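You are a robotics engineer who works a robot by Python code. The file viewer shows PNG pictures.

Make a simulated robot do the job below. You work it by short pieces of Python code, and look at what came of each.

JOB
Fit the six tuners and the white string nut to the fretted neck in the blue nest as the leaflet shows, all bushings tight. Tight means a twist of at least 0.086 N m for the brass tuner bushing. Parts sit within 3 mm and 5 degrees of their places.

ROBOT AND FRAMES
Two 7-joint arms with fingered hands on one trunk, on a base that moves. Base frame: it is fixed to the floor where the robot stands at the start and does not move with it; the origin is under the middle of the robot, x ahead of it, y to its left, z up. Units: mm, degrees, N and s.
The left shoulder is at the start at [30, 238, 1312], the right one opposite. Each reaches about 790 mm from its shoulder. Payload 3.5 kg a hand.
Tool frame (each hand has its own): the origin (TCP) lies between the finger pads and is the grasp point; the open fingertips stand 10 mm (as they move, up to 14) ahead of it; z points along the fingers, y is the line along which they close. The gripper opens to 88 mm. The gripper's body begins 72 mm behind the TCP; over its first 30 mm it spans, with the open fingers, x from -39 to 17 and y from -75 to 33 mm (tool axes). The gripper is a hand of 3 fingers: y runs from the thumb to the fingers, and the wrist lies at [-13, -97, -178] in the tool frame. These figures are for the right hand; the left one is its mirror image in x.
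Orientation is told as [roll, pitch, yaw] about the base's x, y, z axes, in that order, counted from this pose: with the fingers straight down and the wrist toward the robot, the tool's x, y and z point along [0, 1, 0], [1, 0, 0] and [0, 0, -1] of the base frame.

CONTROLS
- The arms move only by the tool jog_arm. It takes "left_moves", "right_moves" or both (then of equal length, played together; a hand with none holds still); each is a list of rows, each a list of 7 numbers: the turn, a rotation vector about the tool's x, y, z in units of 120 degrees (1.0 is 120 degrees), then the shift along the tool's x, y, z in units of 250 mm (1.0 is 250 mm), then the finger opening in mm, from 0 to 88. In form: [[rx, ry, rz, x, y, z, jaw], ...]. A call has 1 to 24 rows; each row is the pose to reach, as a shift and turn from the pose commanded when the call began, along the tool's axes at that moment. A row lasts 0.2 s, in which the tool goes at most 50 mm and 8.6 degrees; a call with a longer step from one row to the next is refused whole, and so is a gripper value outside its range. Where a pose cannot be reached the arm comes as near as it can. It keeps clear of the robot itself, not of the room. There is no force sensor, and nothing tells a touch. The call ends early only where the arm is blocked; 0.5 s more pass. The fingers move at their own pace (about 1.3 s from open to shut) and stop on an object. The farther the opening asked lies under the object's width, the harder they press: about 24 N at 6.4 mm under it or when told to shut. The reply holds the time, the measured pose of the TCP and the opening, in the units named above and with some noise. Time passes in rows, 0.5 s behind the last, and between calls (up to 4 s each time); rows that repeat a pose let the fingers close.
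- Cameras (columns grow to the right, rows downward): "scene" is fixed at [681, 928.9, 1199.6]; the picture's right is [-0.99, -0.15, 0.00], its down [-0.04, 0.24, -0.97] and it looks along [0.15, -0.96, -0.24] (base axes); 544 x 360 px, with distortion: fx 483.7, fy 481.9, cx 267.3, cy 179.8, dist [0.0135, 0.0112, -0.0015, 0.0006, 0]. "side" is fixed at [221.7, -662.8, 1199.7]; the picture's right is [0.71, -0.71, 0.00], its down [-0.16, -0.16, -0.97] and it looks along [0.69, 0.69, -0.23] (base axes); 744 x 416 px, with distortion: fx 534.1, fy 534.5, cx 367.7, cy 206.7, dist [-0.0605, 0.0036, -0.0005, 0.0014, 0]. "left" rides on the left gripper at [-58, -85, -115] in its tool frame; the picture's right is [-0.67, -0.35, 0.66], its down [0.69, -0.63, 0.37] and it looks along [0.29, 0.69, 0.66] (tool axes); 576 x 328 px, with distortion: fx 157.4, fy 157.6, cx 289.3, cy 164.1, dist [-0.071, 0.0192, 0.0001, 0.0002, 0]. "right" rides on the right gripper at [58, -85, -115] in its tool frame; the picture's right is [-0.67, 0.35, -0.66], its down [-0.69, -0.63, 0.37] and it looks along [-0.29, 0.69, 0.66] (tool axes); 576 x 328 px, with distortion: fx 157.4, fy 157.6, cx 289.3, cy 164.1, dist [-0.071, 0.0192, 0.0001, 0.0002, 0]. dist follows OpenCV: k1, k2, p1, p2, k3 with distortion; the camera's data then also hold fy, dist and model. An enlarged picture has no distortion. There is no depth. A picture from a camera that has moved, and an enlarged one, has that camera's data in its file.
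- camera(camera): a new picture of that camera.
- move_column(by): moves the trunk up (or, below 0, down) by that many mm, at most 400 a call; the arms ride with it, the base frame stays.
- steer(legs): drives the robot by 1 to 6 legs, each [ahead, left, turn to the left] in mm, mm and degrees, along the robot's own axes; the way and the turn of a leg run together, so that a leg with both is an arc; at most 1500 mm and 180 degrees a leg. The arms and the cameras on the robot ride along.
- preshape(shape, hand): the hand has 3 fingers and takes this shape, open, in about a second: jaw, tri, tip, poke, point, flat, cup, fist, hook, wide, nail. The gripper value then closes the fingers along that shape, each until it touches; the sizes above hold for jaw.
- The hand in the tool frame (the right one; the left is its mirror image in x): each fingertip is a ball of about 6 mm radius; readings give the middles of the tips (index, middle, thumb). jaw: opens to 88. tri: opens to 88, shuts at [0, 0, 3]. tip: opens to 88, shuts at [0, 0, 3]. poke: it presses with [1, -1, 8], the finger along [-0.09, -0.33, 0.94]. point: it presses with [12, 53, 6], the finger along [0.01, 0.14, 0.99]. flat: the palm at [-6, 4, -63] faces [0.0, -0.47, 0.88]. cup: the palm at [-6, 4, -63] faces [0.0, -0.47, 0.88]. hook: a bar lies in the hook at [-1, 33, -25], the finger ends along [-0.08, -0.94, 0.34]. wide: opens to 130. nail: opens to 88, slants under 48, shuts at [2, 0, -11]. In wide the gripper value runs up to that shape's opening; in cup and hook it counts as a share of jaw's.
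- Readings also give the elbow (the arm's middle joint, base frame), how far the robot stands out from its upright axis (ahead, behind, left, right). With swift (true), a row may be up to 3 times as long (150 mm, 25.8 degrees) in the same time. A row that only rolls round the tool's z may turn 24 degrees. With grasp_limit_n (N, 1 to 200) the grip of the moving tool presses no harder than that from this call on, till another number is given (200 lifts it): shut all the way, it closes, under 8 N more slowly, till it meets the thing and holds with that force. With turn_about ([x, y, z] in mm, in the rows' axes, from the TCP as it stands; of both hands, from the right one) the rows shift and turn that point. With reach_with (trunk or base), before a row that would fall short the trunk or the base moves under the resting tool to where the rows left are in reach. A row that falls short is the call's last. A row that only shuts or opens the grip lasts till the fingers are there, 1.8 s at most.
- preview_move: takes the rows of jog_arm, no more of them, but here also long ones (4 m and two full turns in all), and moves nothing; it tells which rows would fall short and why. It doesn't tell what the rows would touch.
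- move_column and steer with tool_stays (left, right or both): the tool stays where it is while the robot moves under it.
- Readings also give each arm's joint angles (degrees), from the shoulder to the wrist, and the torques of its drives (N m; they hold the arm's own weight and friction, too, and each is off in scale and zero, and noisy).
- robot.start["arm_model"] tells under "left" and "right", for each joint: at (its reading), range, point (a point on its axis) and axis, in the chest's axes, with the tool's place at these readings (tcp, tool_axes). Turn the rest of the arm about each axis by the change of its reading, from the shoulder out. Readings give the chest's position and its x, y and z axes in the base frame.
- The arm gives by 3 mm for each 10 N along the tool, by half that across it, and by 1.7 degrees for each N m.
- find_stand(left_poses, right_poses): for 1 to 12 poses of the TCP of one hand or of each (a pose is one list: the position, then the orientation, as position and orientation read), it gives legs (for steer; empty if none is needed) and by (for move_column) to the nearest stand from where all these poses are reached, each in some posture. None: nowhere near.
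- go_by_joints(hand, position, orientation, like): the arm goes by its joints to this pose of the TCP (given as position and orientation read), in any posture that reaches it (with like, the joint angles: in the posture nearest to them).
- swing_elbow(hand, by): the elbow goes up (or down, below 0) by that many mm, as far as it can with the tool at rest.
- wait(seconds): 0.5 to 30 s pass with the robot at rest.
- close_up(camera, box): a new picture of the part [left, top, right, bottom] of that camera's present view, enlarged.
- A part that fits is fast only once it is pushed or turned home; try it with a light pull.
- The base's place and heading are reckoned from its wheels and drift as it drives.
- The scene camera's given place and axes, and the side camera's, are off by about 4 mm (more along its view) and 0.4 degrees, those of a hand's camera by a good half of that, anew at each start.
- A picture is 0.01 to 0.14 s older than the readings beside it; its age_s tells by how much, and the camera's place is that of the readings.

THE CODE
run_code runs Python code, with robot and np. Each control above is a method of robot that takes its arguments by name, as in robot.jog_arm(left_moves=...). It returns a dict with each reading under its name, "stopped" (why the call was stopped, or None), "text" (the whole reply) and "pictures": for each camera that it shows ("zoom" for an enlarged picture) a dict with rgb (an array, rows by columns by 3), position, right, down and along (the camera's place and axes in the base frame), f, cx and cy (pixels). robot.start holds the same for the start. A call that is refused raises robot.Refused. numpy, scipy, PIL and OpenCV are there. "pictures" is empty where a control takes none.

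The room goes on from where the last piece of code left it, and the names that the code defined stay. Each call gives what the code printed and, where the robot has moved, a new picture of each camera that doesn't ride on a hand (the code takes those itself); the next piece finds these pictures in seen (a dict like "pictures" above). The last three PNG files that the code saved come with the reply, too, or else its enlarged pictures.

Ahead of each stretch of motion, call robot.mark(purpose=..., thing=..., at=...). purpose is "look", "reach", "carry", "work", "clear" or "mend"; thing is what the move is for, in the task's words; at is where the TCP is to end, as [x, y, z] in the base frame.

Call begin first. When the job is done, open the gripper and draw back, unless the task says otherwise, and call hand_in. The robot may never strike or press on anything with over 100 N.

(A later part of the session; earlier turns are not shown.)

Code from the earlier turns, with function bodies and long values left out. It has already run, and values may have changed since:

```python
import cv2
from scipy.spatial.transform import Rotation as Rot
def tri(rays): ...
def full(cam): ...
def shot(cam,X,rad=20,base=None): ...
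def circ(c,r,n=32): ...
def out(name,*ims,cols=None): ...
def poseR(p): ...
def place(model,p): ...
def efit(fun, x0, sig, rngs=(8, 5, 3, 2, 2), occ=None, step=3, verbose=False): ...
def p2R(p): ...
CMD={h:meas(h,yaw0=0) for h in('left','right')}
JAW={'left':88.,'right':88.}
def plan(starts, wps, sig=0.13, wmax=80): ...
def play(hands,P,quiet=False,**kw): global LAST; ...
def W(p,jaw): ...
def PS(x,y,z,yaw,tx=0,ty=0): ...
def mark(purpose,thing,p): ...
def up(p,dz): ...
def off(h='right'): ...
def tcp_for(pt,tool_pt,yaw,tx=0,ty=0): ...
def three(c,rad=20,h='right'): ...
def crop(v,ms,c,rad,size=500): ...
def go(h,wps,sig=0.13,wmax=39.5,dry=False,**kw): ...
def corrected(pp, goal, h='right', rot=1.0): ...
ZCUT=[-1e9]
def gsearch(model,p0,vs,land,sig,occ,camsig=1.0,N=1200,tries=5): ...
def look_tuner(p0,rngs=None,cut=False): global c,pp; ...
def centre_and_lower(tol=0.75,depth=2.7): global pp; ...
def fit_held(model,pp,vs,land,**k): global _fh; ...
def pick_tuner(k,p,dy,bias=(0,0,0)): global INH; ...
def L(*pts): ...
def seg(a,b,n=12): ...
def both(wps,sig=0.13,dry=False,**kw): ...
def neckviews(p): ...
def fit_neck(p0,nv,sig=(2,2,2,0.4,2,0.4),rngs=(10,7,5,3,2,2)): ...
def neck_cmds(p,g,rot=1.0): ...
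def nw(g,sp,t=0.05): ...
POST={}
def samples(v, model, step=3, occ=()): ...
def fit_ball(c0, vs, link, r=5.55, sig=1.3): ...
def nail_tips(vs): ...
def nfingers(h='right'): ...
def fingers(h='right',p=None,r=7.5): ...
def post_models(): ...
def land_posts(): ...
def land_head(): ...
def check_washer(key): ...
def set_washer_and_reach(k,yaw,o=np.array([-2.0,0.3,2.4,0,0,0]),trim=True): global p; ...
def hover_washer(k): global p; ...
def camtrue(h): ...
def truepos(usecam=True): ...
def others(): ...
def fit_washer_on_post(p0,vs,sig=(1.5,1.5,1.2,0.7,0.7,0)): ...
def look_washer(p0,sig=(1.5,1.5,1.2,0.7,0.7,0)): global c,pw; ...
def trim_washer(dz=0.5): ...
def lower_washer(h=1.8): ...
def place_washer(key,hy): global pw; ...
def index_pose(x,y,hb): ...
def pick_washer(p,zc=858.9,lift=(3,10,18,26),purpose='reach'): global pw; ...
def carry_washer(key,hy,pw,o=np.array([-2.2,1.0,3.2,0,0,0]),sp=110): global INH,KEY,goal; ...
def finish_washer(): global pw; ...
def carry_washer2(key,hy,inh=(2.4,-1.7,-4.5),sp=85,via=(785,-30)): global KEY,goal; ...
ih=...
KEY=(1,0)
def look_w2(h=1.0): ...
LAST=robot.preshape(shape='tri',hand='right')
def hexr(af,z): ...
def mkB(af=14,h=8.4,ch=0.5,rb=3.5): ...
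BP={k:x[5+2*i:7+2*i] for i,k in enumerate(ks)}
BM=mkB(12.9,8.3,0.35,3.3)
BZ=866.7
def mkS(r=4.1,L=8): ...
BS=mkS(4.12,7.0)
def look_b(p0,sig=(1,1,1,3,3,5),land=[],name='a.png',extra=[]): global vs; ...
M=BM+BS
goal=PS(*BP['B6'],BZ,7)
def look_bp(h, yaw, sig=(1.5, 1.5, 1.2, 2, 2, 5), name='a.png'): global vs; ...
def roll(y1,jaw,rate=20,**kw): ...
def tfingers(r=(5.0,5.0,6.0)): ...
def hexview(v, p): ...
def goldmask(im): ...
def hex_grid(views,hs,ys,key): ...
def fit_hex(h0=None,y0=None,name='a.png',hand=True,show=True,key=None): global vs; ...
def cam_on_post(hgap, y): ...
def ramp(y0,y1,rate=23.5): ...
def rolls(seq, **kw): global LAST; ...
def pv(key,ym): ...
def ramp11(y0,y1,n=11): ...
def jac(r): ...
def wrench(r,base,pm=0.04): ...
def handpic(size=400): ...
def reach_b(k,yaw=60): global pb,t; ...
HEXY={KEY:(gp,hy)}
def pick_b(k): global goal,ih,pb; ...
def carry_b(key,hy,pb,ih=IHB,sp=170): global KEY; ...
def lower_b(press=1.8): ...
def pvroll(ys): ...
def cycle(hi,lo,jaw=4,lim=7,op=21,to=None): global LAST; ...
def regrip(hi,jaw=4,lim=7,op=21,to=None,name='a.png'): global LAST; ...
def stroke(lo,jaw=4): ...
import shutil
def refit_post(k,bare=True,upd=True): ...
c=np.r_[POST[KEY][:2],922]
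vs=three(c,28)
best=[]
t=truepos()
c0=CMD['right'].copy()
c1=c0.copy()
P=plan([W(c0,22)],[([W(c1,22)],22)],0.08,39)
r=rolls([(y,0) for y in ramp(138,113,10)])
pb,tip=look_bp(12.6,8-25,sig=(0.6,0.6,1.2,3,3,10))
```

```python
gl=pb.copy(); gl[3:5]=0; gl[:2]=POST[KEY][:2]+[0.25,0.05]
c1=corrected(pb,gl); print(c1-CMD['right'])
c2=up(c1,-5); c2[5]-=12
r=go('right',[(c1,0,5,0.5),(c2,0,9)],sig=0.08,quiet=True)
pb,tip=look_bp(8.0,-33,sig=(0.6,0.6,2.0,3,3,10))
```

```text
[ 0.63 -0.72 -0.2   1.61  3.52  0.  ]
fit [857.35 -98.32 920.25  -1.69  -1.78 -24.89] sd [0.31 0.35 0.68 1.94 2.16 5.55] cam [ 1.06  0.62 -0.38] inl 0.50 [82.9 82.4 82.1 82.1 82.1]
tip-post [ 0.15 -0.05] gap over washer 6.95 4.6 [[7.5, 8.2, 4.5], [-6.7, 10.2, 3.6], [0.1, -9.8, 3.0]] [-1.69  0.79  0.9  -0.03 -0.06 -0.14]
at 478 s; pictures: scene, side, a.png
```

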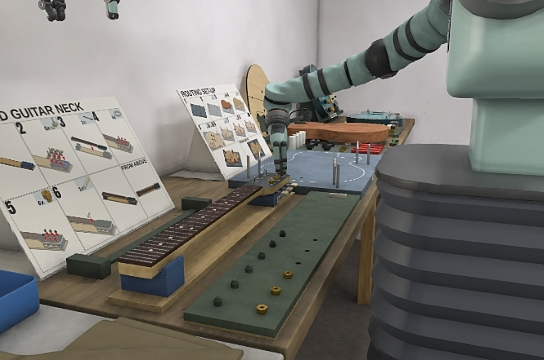

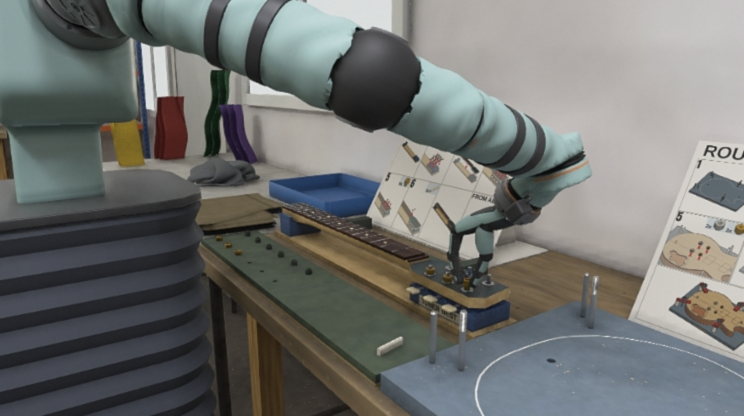

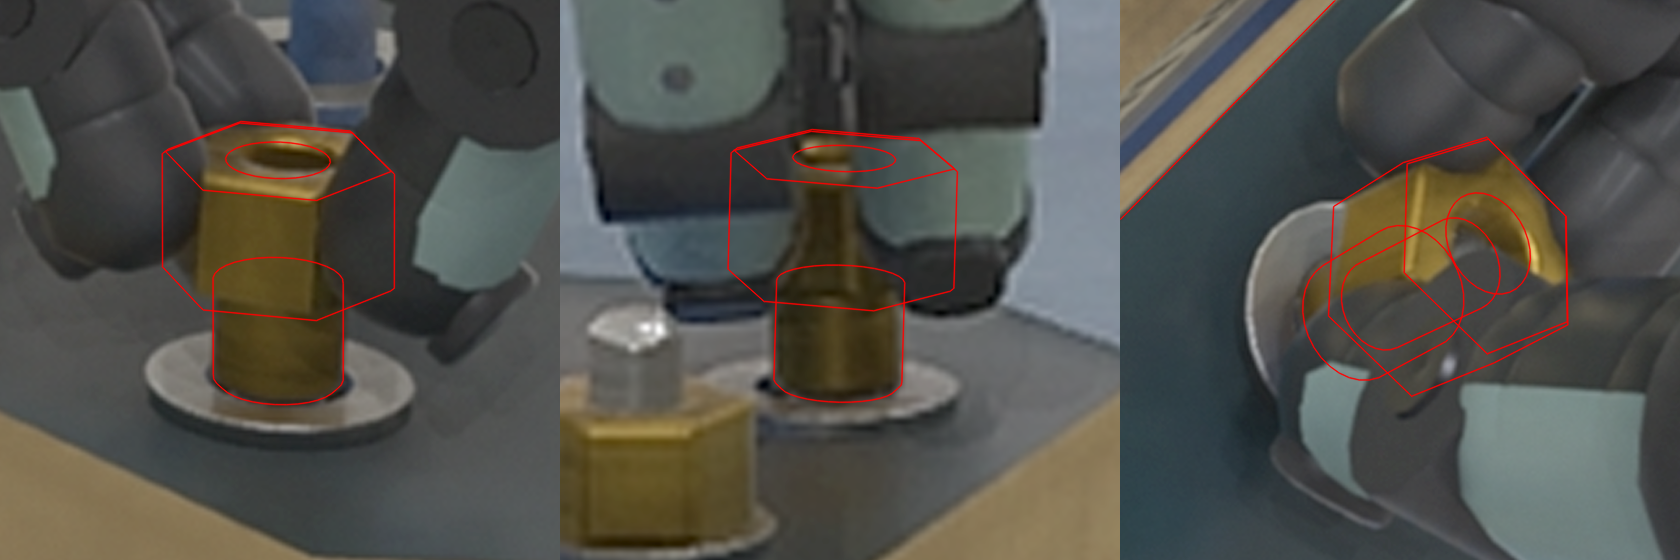

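```python
c0=CMD['right'].copy(); c1=up(c0,-2.8); c1[0]+=0.4; c1[5]-=14; c2=up(c1,-3.2); c2[3:5]=0; c2[5]-=20; c2[:2]=POST[KEY][:2]+[2.1,-1.3]; print(c0,c2)
r=go('right',[(c1,0,8),(c2,0,8)],sig=0.08,quiet=True); print(off(),r['right_opening'],r['right_fingertips'])
gp,hy=fit_hex()
```

```text
[ 859.82 -101.29  927.1     1.61    3.52  101.  ] [859.51 -99.77 921.1    0.     0.    67.  ]
[-3.28 -0.38  2.5   0.08  0.18 -0.1 ] 4.6 [[6.6, 7.6, 2.5], [-6.7, 10.2, 3.6], [0.1, -9.8, 3.0]]
grid h 2.75 y 50 | gap 2.88 yaw mod 60 2.5 inl 0.59 xy [0.03 0.03] cam [0.69 0.3  0.61] [(58, 0.39), (21, 0.33)]
at 479 s; pictures: scene, side, a.png
```

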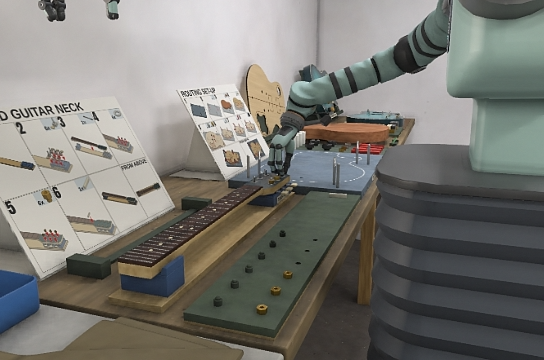

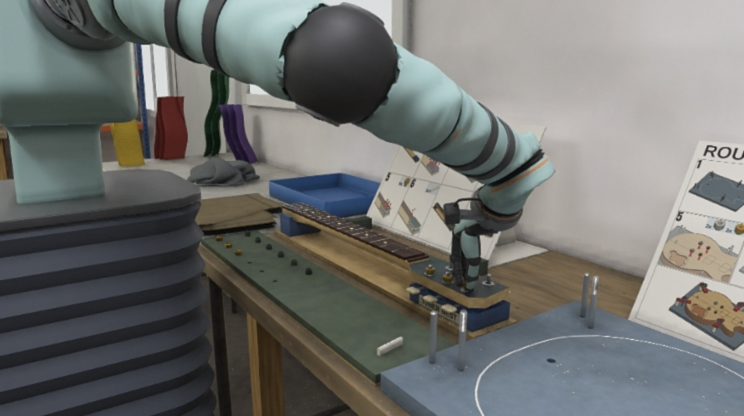

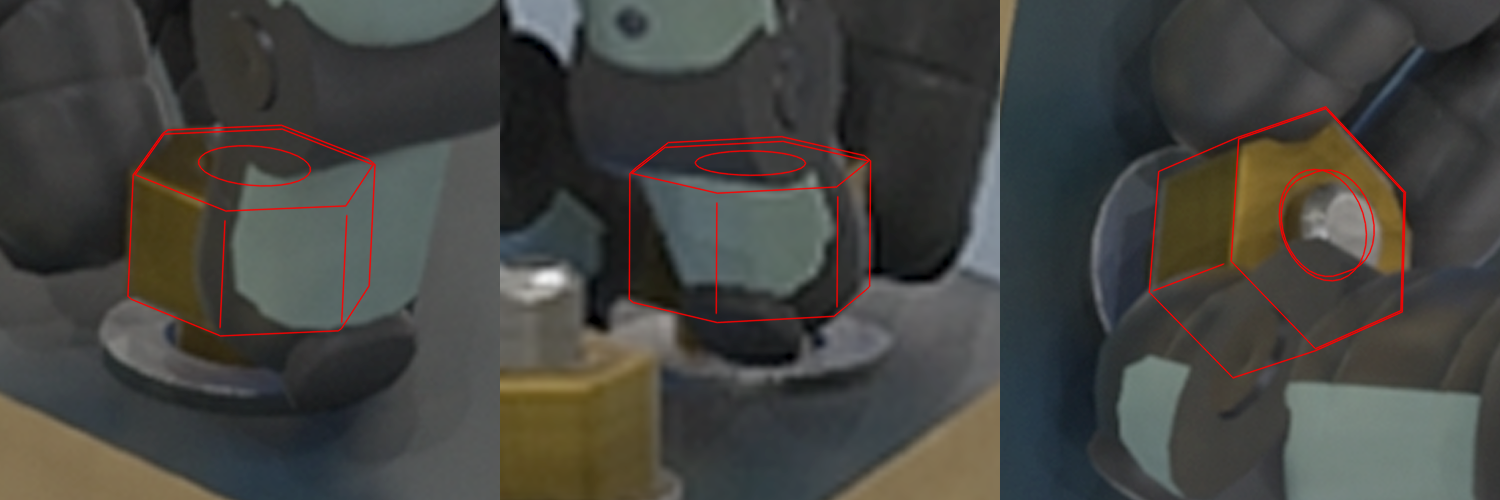

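```python
mark('work','bushing',PS(*POST[KEY][:2],922,0)); print(pvroll([-87,138]))
def first_stroke(lo,z=919.6,jaw=4):
    global LAST
    c0=CMD['right'].copy(); y0=c0[5]; to=np.r_[POST[KEY][:2]+[2.0,-1.0],z]; d=p2R(c0).T@(to-c0[:3])/250
    rows=[[0,0,float(4/120),*map(float,d*0.5),jaw],[0,0,float(12/120),*map(float,d),jaw]]+[[0,0,float(-(y-y0)/120),*map(float,d),jaw] for y in ramp(y0-12,lo,22)]
    r=robot.jog_arm(right_moves=rows,grasp_limit_n=7); LAST=r; CMD['right'][:3]=to; CMD['right'][5]=lo; JAW['right']=jaw; print(r['time'],off(),r['right_opening'],r['right_fingertips'],np.round(r['right_joint angles']))
    if r['stopped'] or np.linalg.norm(off()[:3])>8 or abs(off()[5])>3: print(r['text']); raise RuntimeError('stopped')
first_stroke(-86,z=919.4); gp,hy=regrip(138)
```

```text
every row is in reach
482.1 [-2.31  1.12  3.4   0.22 -0.29 -0.5 ] 5.1 [[8.1, 8.9, 3.5], [-7.2, 11.4, 4.3], [-0.3, -10.7, 2.9]] [  22.   30.  -19.   93.   56. -145.  158.]
t 486.7 yaw 138.0 off [-2.25  0.82  2.8   0.23 -0.34 -0.3 ] open 10.5 [[6.4, 9.0, 3.5], [-7.8, 8.5, 2.5], [0.1, -11.3, 0.6]] tq [12.14, 8.81, 4.31, -0.12, 0.35, -0.18, -0.03] q [  50.   49.  -56.   48.  144. -121.  -94.]
grid h 3.25 y 40 | gap 2.94 yaw mod 60 45.3 inl 0.46 xy [-0.14  0.08] cam [ 0.2  -0.09 -0.07] [(54, 0.46), (43, 0.41)]
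at 487 s; pictures: scene, side, a.png
```

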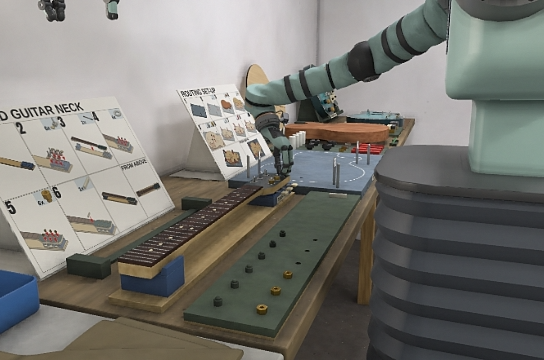

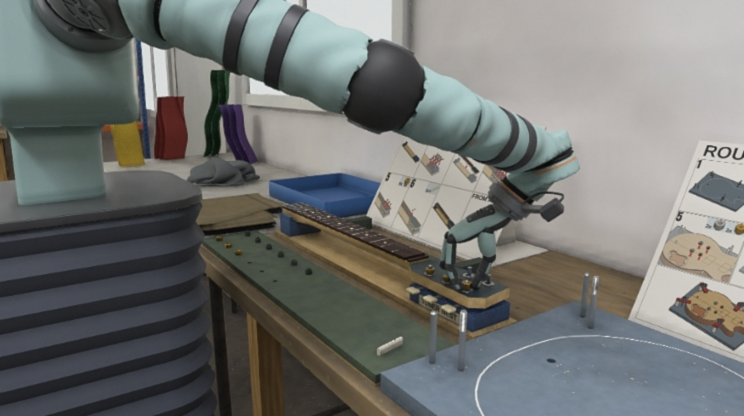

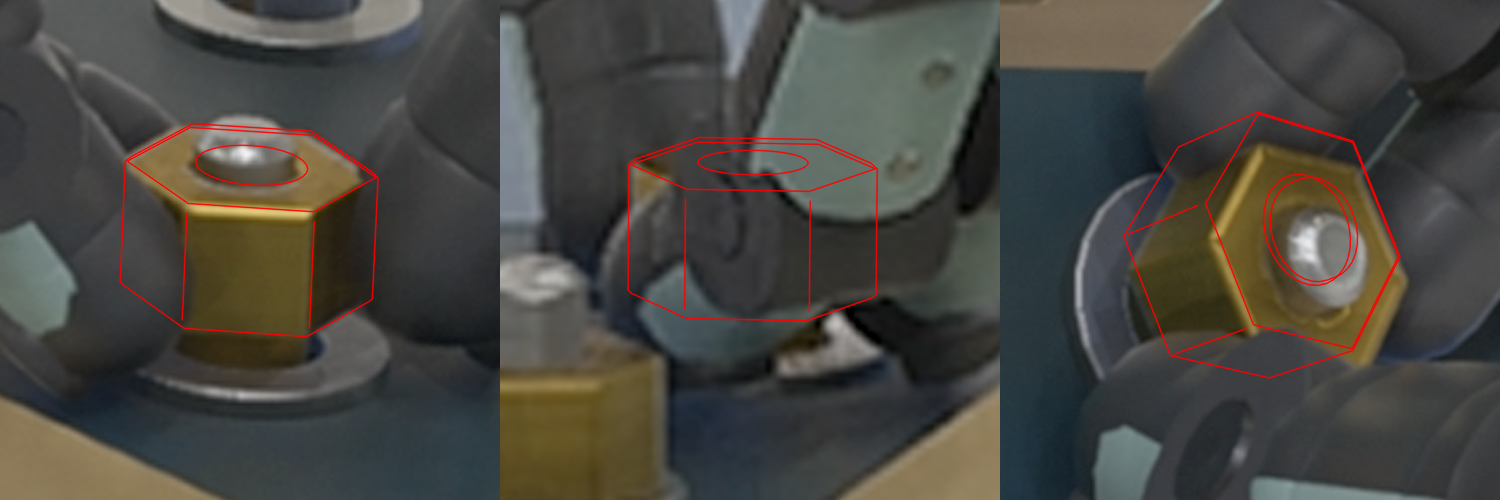

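```python
stroke(-86); gp,hy=regrip(138)
```

```text
t 489.5 yaw -86.00000000000003 off [-2.03  2.29  2.3   0.2   0.01 -0.2 ] open 6.8 [[7.4, 5.5, 2.3], [-7.6, 7.3, 2.7], [1.2, -5.5, 0.3]] tq [8.54, 5.34, 3.2, 1.99, -0.51, -0.73, -0.11] q [  21.   28.  -17.   93.   54. -145.  156.]
t 494.7 yaw 138.0 off [-1.82  0.19  2.2   0.21  0.08 -0.1 ] open 8.8 [[7.5, 10.8, 2.5], [-8.3, 6.9, 3.5], [-0.3, -10.4, 2.0]] tq [12.44, 8.31, 4.2, -0.74, 0.04, -0.25, -0.05] q [  50.   48.  -54.   46.  144. -123.  -93.]
grid h 2.00 y 40 | gap 2.17 yaw mod 60 35.9 inl 0.74 xy [ 0.05 -0.03] cam [-0.14 -0.29  0.07] [(37, 0.73), (37, 0.73)]
at 495 s; pictures: scene, side, a.png
```

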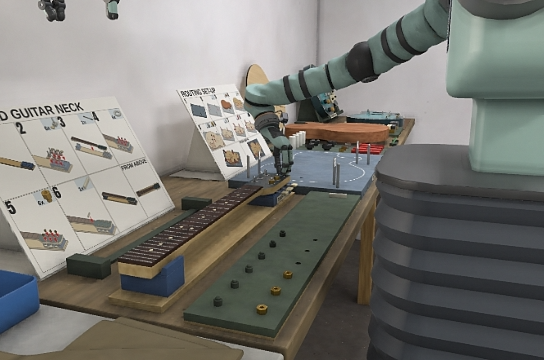

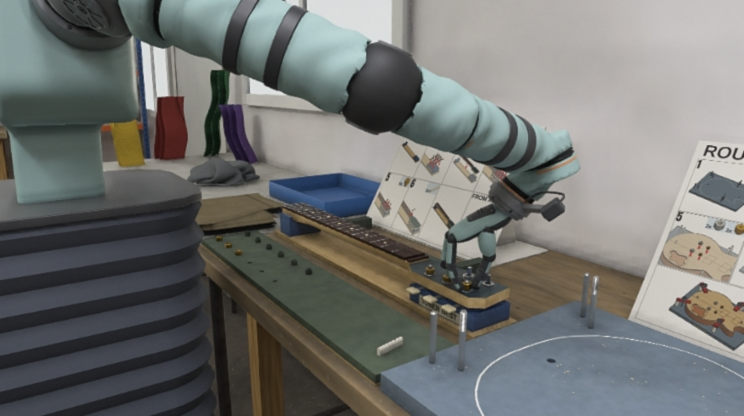

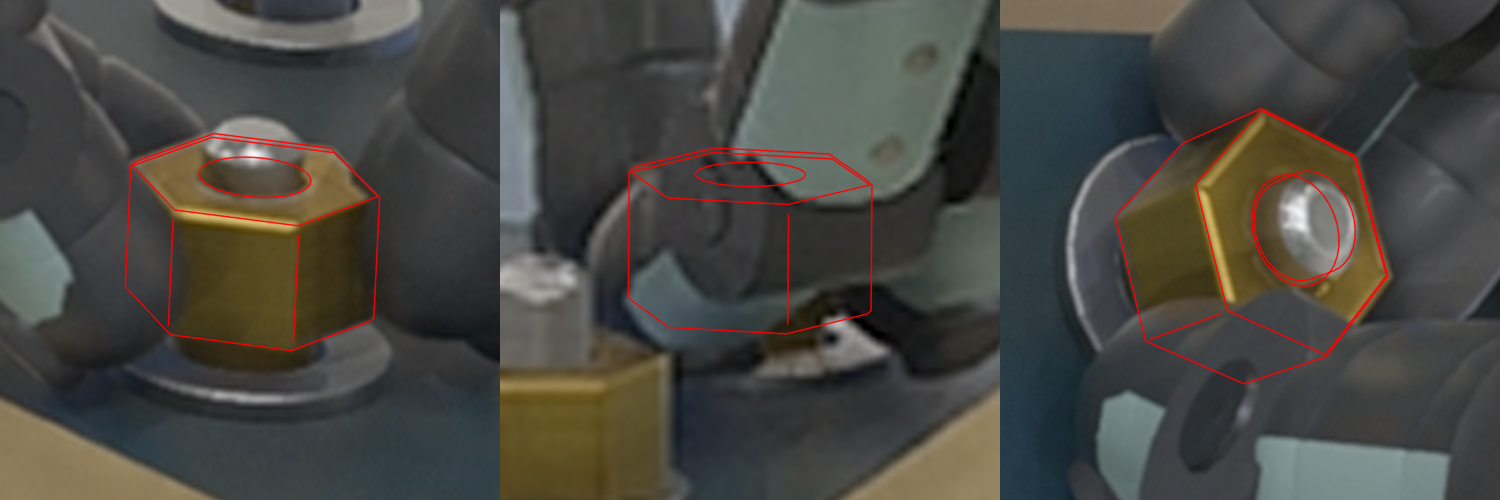

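```python
for i in range(3):
    stroke(-86); gp,hy=regrip(138,lim=10,name='abc'[i]+'.png')
    if gp<0.3: break
```

```text
t 497.5 yaw -86.00000000000003 off [-3.12  0.04  1.4   0.49  0.13 -0.3 ] open 7.6 [[6.7, 9.3, 3.4], [-7.1, 5.6, 3.2], [-0.3, -10.4, 2.0]] tq [9.28, 3.91, 2.68, 3.0, 0.04, 0.02, -0.02] q [  20.   27.  -15.   93.   52. -145.  154.]
t 502.6 yaw 138.0 off [-3.06  0.26  2.8   0.01 -0.14 -0.2 ] open 11.7 [[6.7, 9.3, 3.4], [-6.8, 10.2, 2.0], [0.1, -12.6, 2.6]] tq [11.94, 8.3, 4.24, 0.16, 0.43, -0.14, 0.0] q [  50.   49.  -55.   48.  144. -122.  -93.]
grid h 1.75 y 50 | gap 1.87 yaw mod 60 52.3 inl 0.78 xy [-0.01  0.04] cam [ 0.62 -0.44 -0.51] [(51, 0.75), (52, 0.73)]
t 505.4 yaw -86.00000000000003 off [-0.08  0.12  3.    0.34 -0.68 -0.3 ] open 7.4 [[7.2, 6.8, 3.4], [-7.9, 9.8, 1.3], [1.3, -8.7, 2.1]] tq [8.71, 4.37, 2.83, 2.6, -0.25, -0.47, -0.08] q [  20.   25.  -13.   93.   48. -144.  151.]
t 510.2 yaw 138.0 off [-0.79 -0.42  1.9   0.14  0.01 -0.  ] open 8.9 [[6.4, 8.9, 3.9], [-8.0, 9.4, 3.4], [-0.5, -10.6, 2.0]] tq [12.67, 7.75, 4.35, -0.3, 0.33, -0.07, -0.07] q [  49.   48.  -52.   47.  143. -124.  -92.]
grid h 1.00 y 15 | gap 0.87 yaw mod 60 13.6 inl 0.61 xy [-0.08  0.05] cam [-0.14  0.26  0.08] [(13, 0.61), (19, 0.55)]
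t 514.0 yaw -86.00000000000003 off [-1.88 -0.02  2.5  -0.1  -0.01 -0.1 ] open 3.8 [[7.4, 6.0, 2.6], [-8.0, 7.1, 2.9], [-0.4, -7.9, 2.3]] tq [8.59, 5.42, 3.26, 2.52, -0.29, -0.39, -0.06] q [  20.   24.  -13.   92.   47. -144.  150.]
t 519.8 yaw 138.0 off [-1.83 -0.83  2.6   0.07 -0.07 -0.2 ] open 9.4 [[6.8, 8.8, 3.7], [-6.6, 8.0, 2.6], [-1.6, -12.0, 1.9]] tq [11.52, 8.7, 4.17, 0.06, 0.34, -0.25, 0.03] q [  49.   48.  -52.   48.  142. -123.  -92.]
grid h 0.25 y 50 | gap 0.46 yaw mod 60 47.0 inl 0.75 xy [-0.04  0.1 ] cam [ 0.02 -0.27 -0.22] [(46, 0.74), (48, 0.73)]
at 520 s; pictures: scene, side, a.png, b.png, c.png
```

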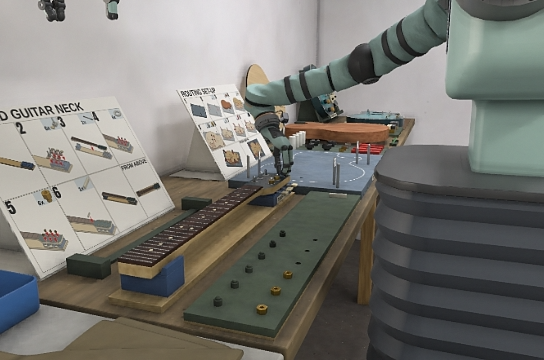

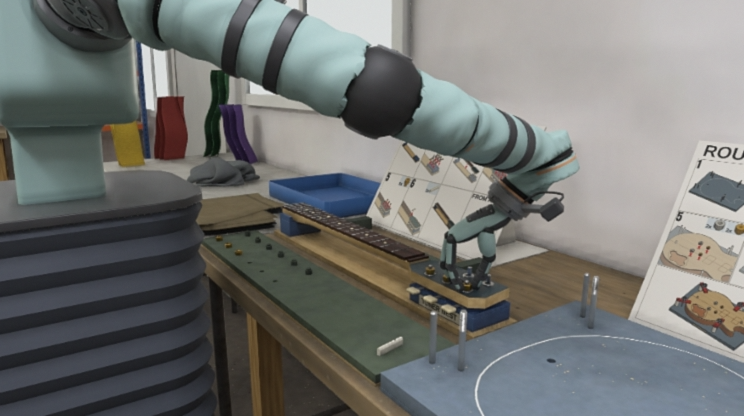

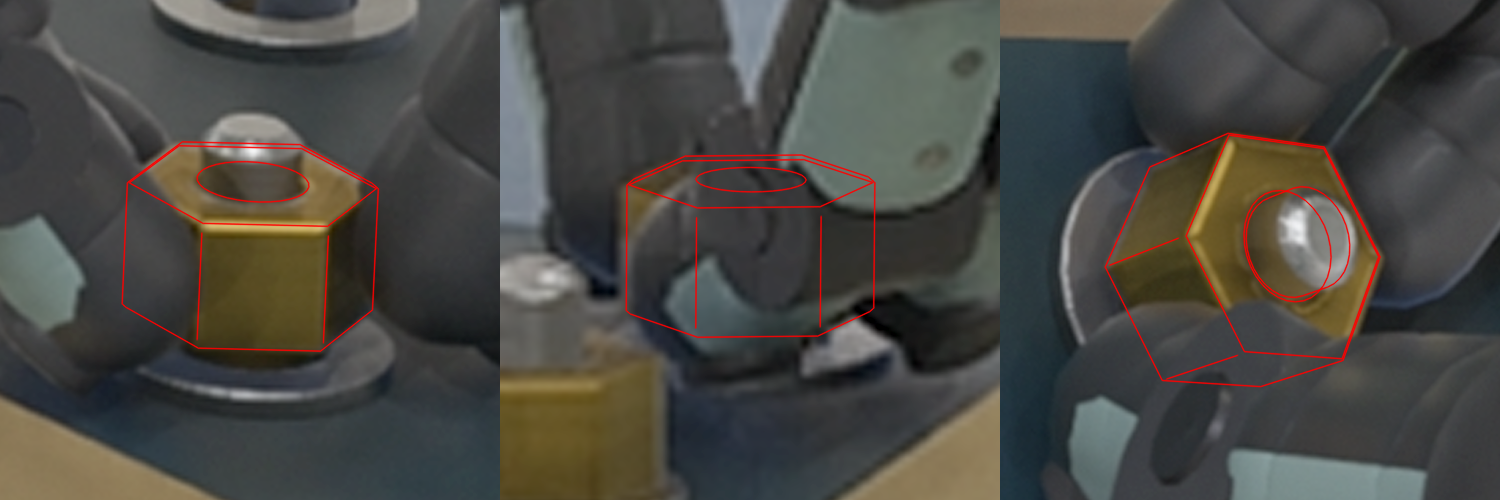

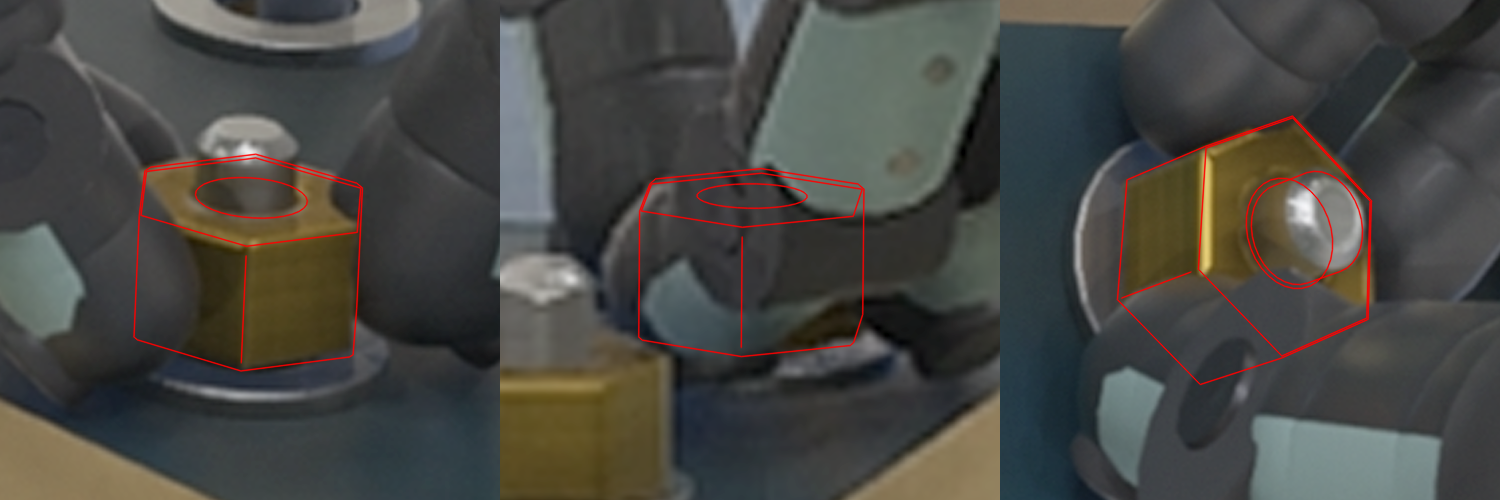

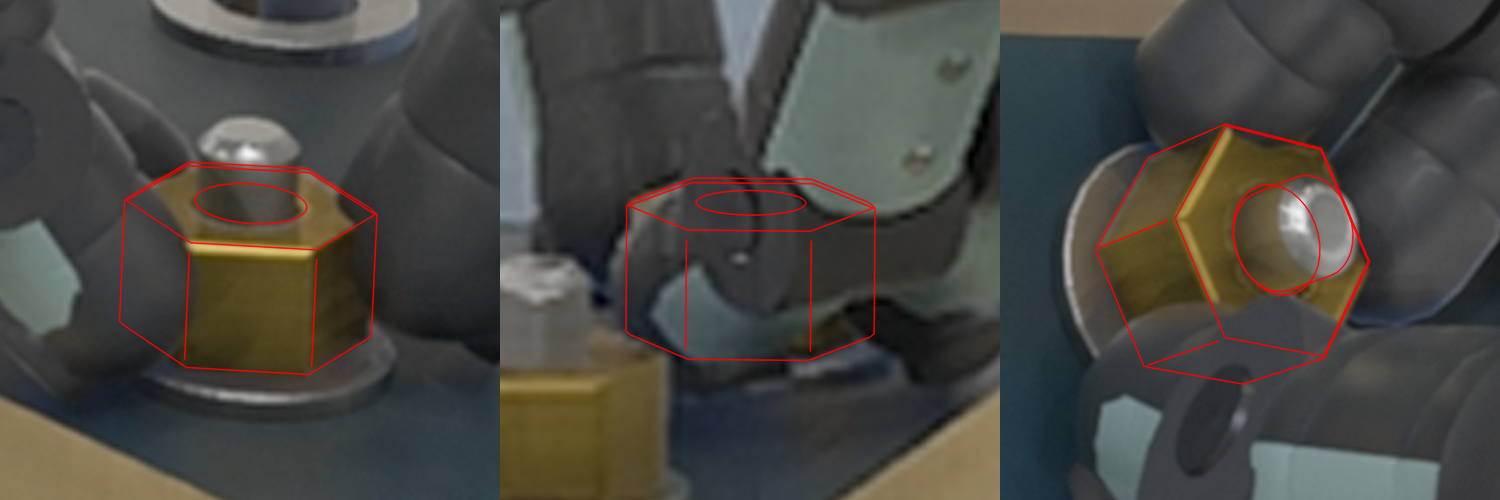

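```python
stroke(-86)
ims=reach_b('B3'); gp,hy=fit_hex(hand=False,show=False); HEXY[KEY]=(gp,hy); out('a.png',*ims,*[cv2.resize(i,(380,380)) for i in fit_hex.ims])
```

```text
t 522.6 yaw -86.00000000000003 off [-3.51  0.99  4.1   0.1   0.01 -0.1 ] open 5.3 [[6.7, 7.1, 2.9], [-7.8, 3.2, 0.3], [-2.2, -5.0, 0.0]] tq [8.49, 3.57, 2.18, 1.87, -0.09, 0.12, 0.03] q [  20.   23.  -11.   93.   45. -144.  149.]
t 524.7 yaw -86.00000000000003 off [-2.08 -0.57  2.5  -0.1  -0.01 -0.2 ] open 23.1 [[8.2, 16.8, 3.7], [-7.4, 16.2, 3.3], [0.3, -17.6, 1.7]] tq [9.32, 5.31, 2.85, 2.75, -0.39, -0.39, -0.04] q [  20.   23.  -12.   92.   45. -143.  149.]
t 529.6 right cmd [696.25 368.86 884.1    0.     0.    60.  ] meas-cmd [-0.9   0.72  1.7  -0.09  0.05 -0.1 ] open 24.6 elbow [ 656.   -5. 1095.] q [ 44.  17. -82. 103.  39. -68.  60.]
fit [694.42 371.03 866.69  -0.     0.    -0.27] sd [0.12 0.17 0.05 0.   0.   0.97] cam [ 1.83 -1.26  0.6 ] inl 0.85 [178.7 178.7 178.7 178.5 178.4]
true-cmd by reading [-2.15  1.45  0.83] by camera [-2.35  2.82  1.95]
moved [0.   0.15] true-cmd [-2.29  2.2   2.08] [[7.9, 18.0, 2.9], [-6.3, 17.8, 2.5], [1.0, -19.0, 2.0]]
grid h -0.50 y 20 | gap -0.31 yaw mod 60 20.9 inl 0.77 xy [ 0.15 -0.04] cam [0. 0. 0.] [(21, 0.73), (16, 0.73)]
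at 530 s; pictures: scene, side, a.png
```

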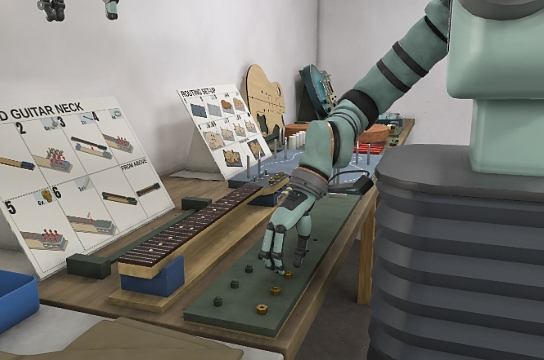

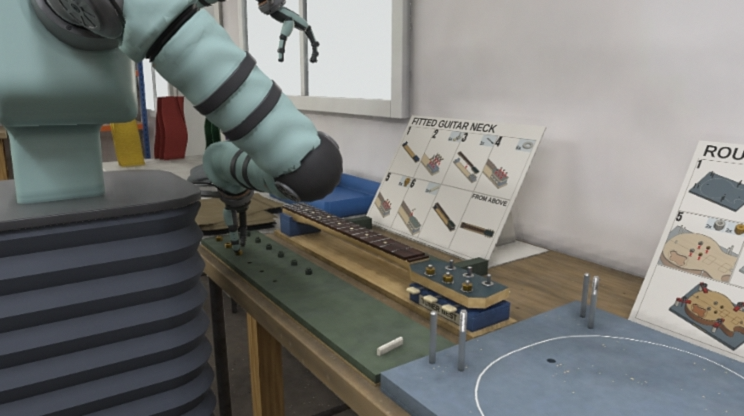

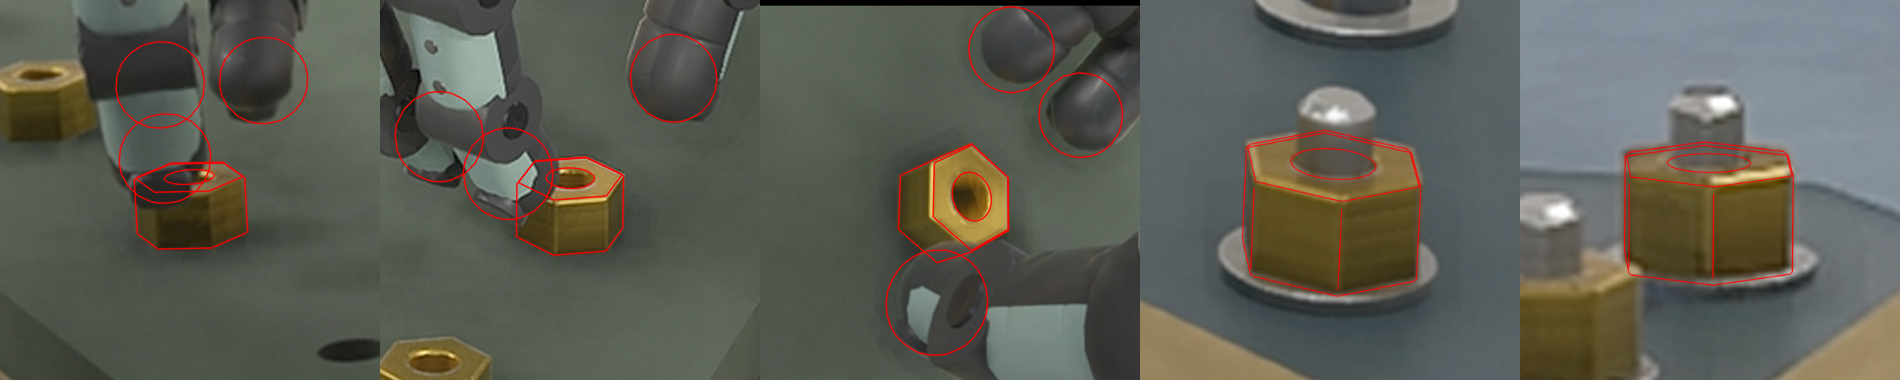

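```python
def pick_b(k):
    global pb,goal,ih
    yaw=CMD['right'][5]; o=np.r_[t-CMD['right'][:3],0,0,0]
    g=tcp_for(np.r_[pb[:2],0],[-0.1,0.4,0],yaw); c1=g-o; c1[2]=872.8-0.5*(o[2]-2.4); print('shift',c1-CMD['right'])
    P=plan([W(CMD['right'],24)],[([W(up(c1,6),24)],25),([W(c1,24)],20)],0.1,39); P[:,6]=19
    r=play(['right'],np.vstack([P,W(c1,19),W(c1,0),W(c1,0)]),grasp_limit_n=7,quiet=True); print(r['right_opening'],r['right_fingertips'],off())
    g[2]=875.7; mark('carry','bushing',up(g,28))
    r=go('right',[(up(c1,9),0,20),(up(c1,26),0,50)],sig=0.1,quiet=True); print(r['right_opening'],r['right_fingertips'],off())
    goal=PS(*BP[k],BZ,-5)
    pb,tip=look_b(up(goal,25.5),sig=(1.0,1.0,1.2,4,4,8)); ih=p2R(CMD['right']).T@(pb[:3]-truepos()); print('in hand',ih,'tilt',pb[3:5])
    return efit.inl>0.55 and 8.2<ih[2]<11.3 and np.abs(pb[3:5]).max()<6 and 3<r['right_opening']<11
ok=pick_b('B3'); print(ok); shutil.copy('a.png','b.png')
```

```text
shift [  0.18  -0.32 -11.14   0.     0.     0.  ]
7.3 [[6.7, 9.0, 2.4], [-6.8, 9.3, 2.8], [-0.4, -9.1, 2.9]] [-1.31  1.71  3.34  0.05  0.09 -0.1 ]
6.8 [[6.9, 8.4, 2.3], [-8.7, 9.8, 2.8], [0.9, -9.8, 2.0]] [-1.06  0.94  3.04  0.05  0.09 -0.1 ]
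fit [694.57 371.3  892.46  -1.58   2.19 -11.06] sd [0.15 0.29 0.15 1.72 0.97 3.33] cam [ 1.65 -1.14  0.41] inl 0.96 [49.1 49.  48.9 48.9 48.8]
tip-goal [-0.11  0.23 18.77] 6.8 [[6.9, 8.4, 2.3], [-8.7, 9.8, 2.8], [0.9, -9.8, 2.0]]
true-cmd by reading [-2.3   1.67  2.17] by camera [-3.31  2.86  3.94]
in hand [-0.63  0.92  9.44] tilt [-1.58  2.19]
True
at 533 s; pictures: scene, side, a.png, b.png
```

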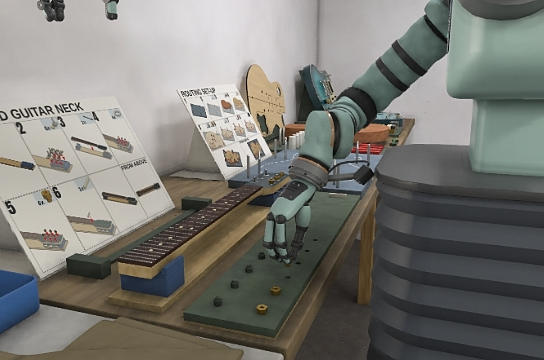

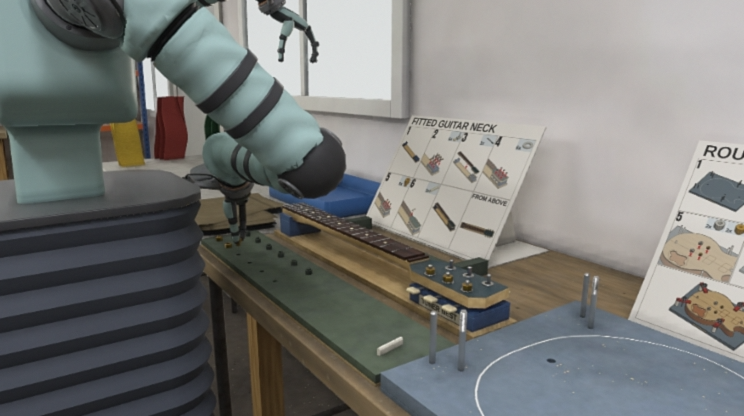

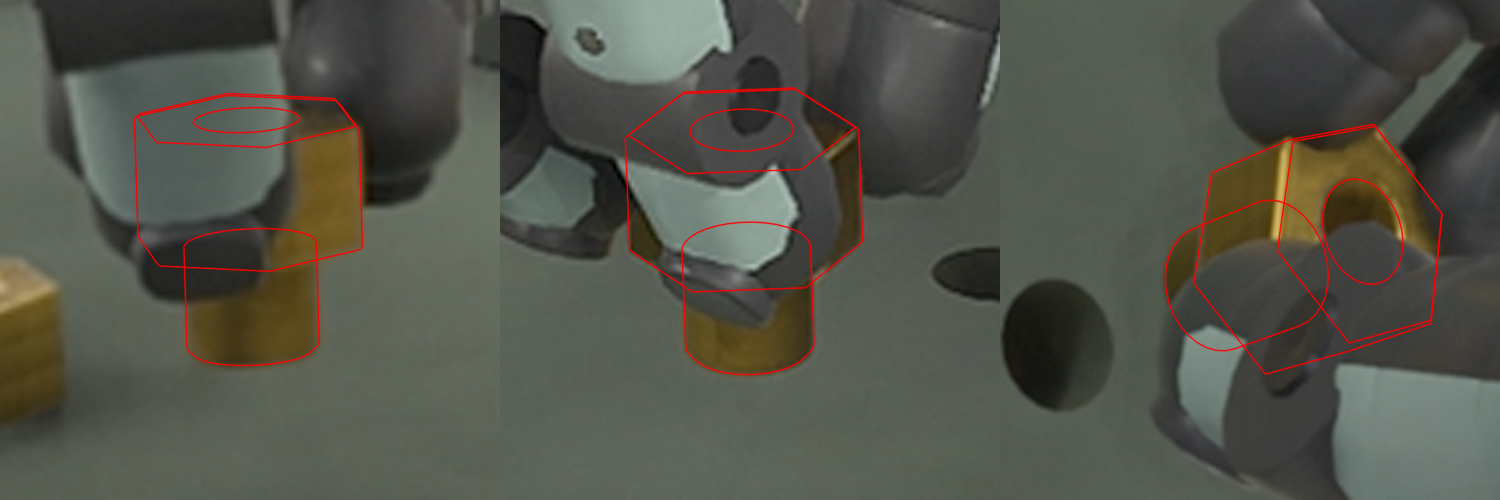

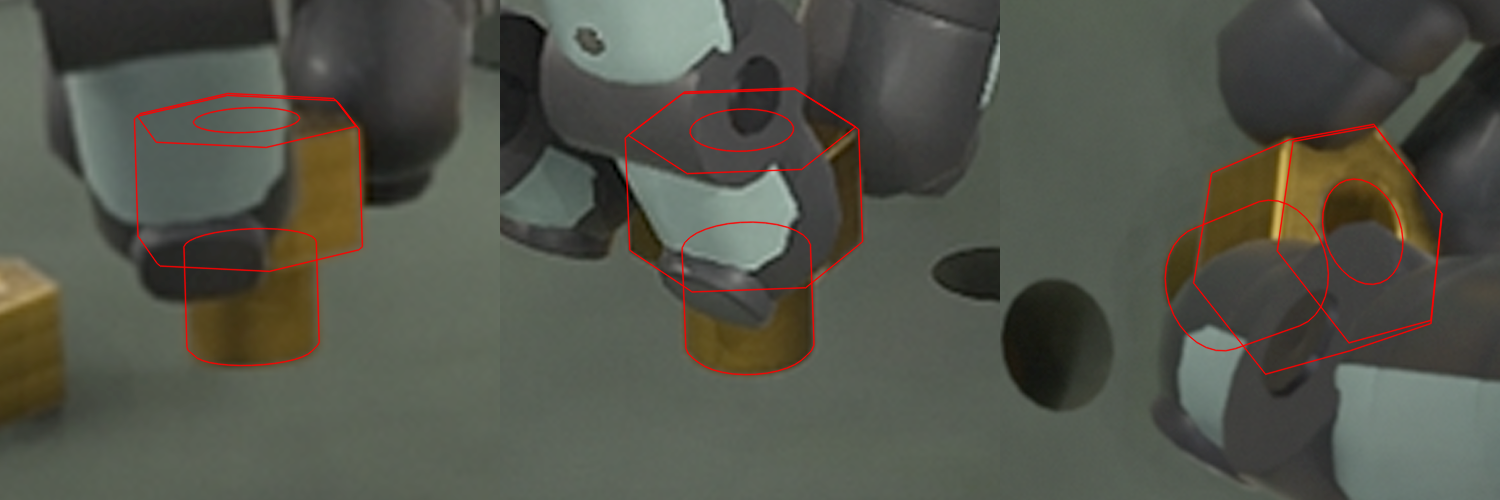

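```python
def look_bp2(h,yaw,sig=(1.5,1.5,1.2,3.5,3.5,6),name='a.png'):
    global vs
    p0=PS(*POST[KEY][:2],913.3+h,yaw); c=p0[:3]+[0,0,-1]; vs=three(c,24); ZCUT[0]=913.6; best=[]
    for dy in (0,-12,12):
        q=fit_held(M,p0+[0,0,0,0,0,dy],vs,land_head(),sig=sig,other=others(),verbose=False); best.append((efit.inl,q,fit_held.f,efit.sd))
    ZCUT[0]=-1e9; best.sort(key=lambda a:-a[0]); n,q,ff,sd=best[0]; look_bp2.inl=n
    tip=q[:3]+poseR(q)@[0,0,-7]; print('fit',q,'inl %.2f'%n,'tilts',[b[1][3:6].round(1) for b in best[1:]]); print('tip-post',tip[:2]-POST[KEY][:2],'gap over washer %.2f'%(q[2]-913.3),LAST['right_opening'],LAST['right_fingertips'],off())
    out(name,*[crop(v,[m],c,18,560) for v,m in ff]); return q,tip
def carry_b(key,hy,pb,ih,sp=170):
    global KEY
    KEY=key; o=np.array([-2.0,0.7,2.7,0,0,0]); c0=CMD['right'].copy(); a=np.radians(hy-c0[5])
    tl=-0.85*np.array([[np.cos(a),-np.sin(a)],[np.sin(a),np.cos(a)]])@pb[3:5]
    hg=tcp_for([*POST[key][:2],937.0],ih,hy,*tl); mark('carry','bushing',up(hg,-20))
    b=up(hg-o,7); b[5]-=2; m=c0*0.5+b*0.5; m[2]=b[2]+2
    wp=[(m,0,sp),(b,0,sp),(hg-o,0,25)]; e=up(hg-o,-24); e[5]+=34; e[3:5]=0; tx=go('right',wp+[(e,0,25)],sig=0.2,dry=True)
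    if not tx.startswith('every'): print(tx); raise RuntimeError('reach')
    r=go('right',wp,sig=0.2,quiet=True); print(r['time'],r['right_opening'],r['right_fingertips'],off(),np.round(r['right_joint angles']))
    return look_bp2(23.6,pb[5]+hy-c0[5])
for k in [(1,0),(1,1),(1,2)]: refit_post(k)
pb,tip=carry_b((1,2),84,pb,0.5*ih+0.5*np.array([0,0.5,9.6]),sp=185)
```

```text
post (1, 0) [0.13 0.34 0.08] sd [0.15 0.18] inl 0.79
post (1, 1) [ 0.09 -0.16  0.09] sd [0.16 0.18] inl 0.91
post (1, 2) [-0.05  0.23  0.08] sd [0.14 0.15] inl 0.85
538.3 0.0 [[7.7, 2.7, 3.3], [-6.7, 2.8, 3.7], [0.2, -2.6, 1.4]] [-1.78 -0.22  2.02  0.1  -0.08 -0.22] [ 48.  61. -61.  59. 148. -78. -73.]
fit [899.95 -99.47 933.72   0.87   0.57  26.27] inl 0.49 tilts [array([ 1. , -1.2,  0.4]), array([-1.9,  0.8, 13. ])]
tip-post [-1.6  -0.79] gap over washer 20.42 0.0 [[7.7, 2.7, 3.3], [-6.7, 2.8, 3.7], [0.2, -2.6, 1.4]] [-1.78 -0.22  2.02  0.1  -0.08 -0.22]
at 538 s; pictures: scene, side, a.png
```

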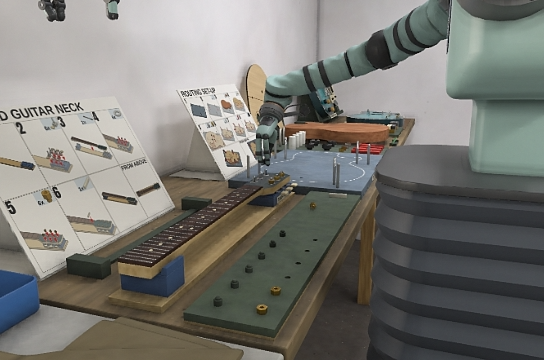

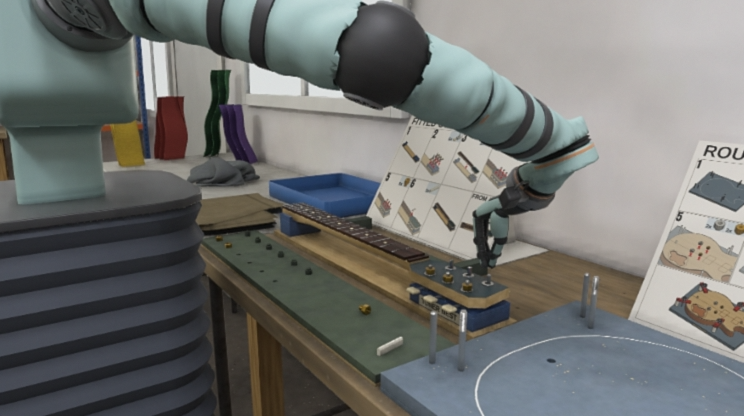

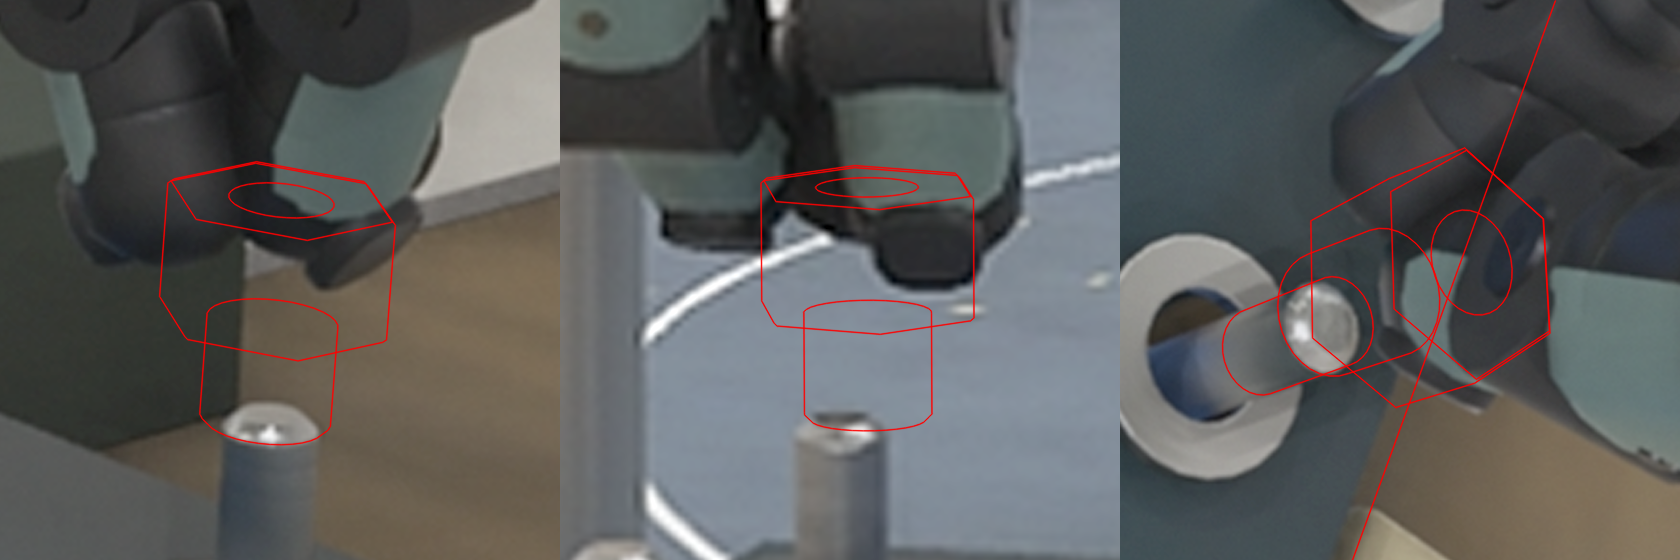

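```python
v=full('side'); X=v.onz(365,308,872); print(X)
vs=[shot('side',X,20),shot('scene',X,20)]
out('a.png',*[crop(a,[],X,22,700) for a in vs])
```

```text
[753.87   7.28 872.  ]
at 538 s; pictures: a.png
```

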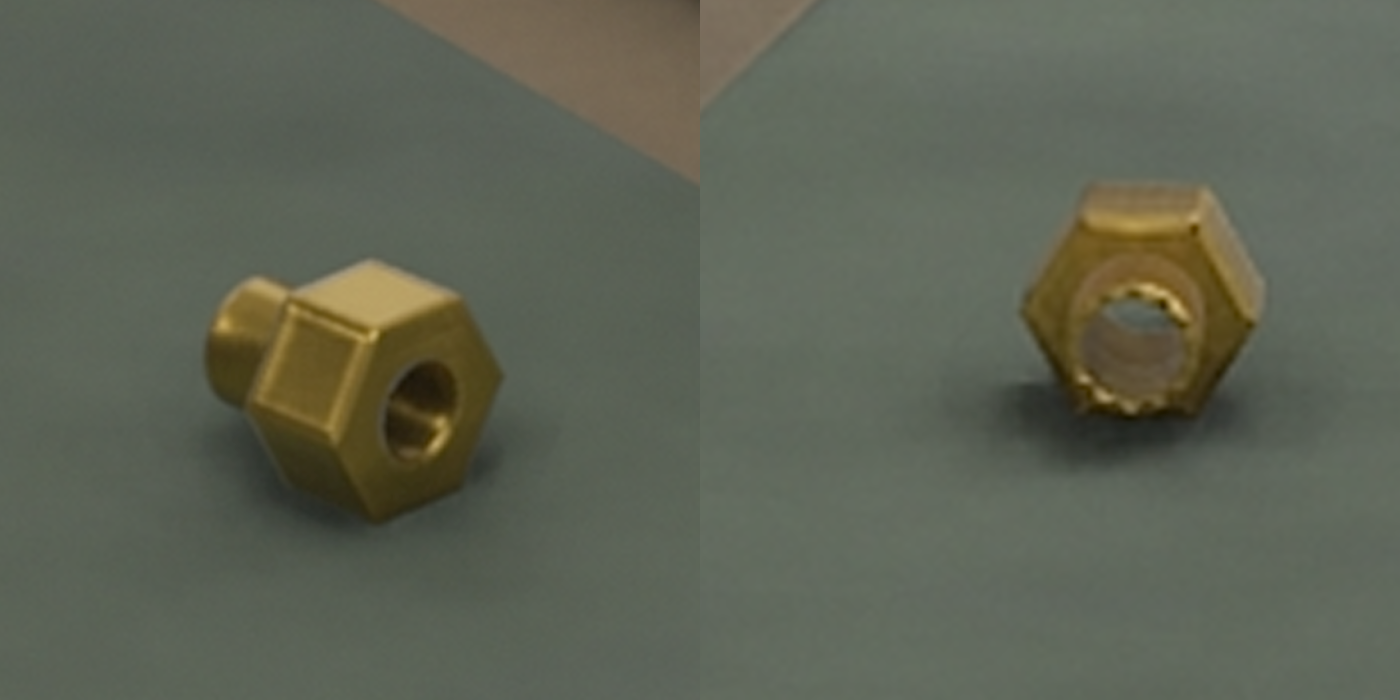

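```python
RY=Rot.from_euler('y',-90,degrees=True).as_matrix()
MB=[BM[0],BS[0],('l',hexr(12.5,8.15)),('l',circ([0,0,8.3],3.3)),('l',circ([0,0,-7],3.7))]
ML=[(k,a@RY.T) for k,a in MB]; ZCUT[0]=-1e9
def fl(x): return [(vs[0],place(ML[:4],x)),(vs[1],place(ML[:2]+ML[4:],x))]
x,sc=gsearch(ML[:2],PS(752.5,9.5,873.1,105),vs,[],np.array([2,2.5,0.1,0,0,8]),[],N=1000,tries=4); print(x,sc)
pl=efit(fl,x[:6],[1,1,0.15,0,0,5],(4,3,2,2),verbose=True); print(pl)
out('a.png',*[crop(v,[m],X,22,600) for v,m in fl(pl)])
v=full('side'); print('pin tops', [tri([(shot('side',[729,-173,940],30),0,0)]) if 0 else None])
```

```text
[749.36   3.29 873.11  -0.    -0.   102.59   0.08  -0.05  -0.09] [np.float64(54.5), np.float64(54.4), np.float64(54.2), np.float64(52.6)]
n 202 inl 0.83 sd [0.12 0.16 0.08 0.   0.   0.8 ]
[749.29   3.01 873.17  -0.    -0.   101.04]
pin tops [None]
at 538 s; pictures: a.png
```

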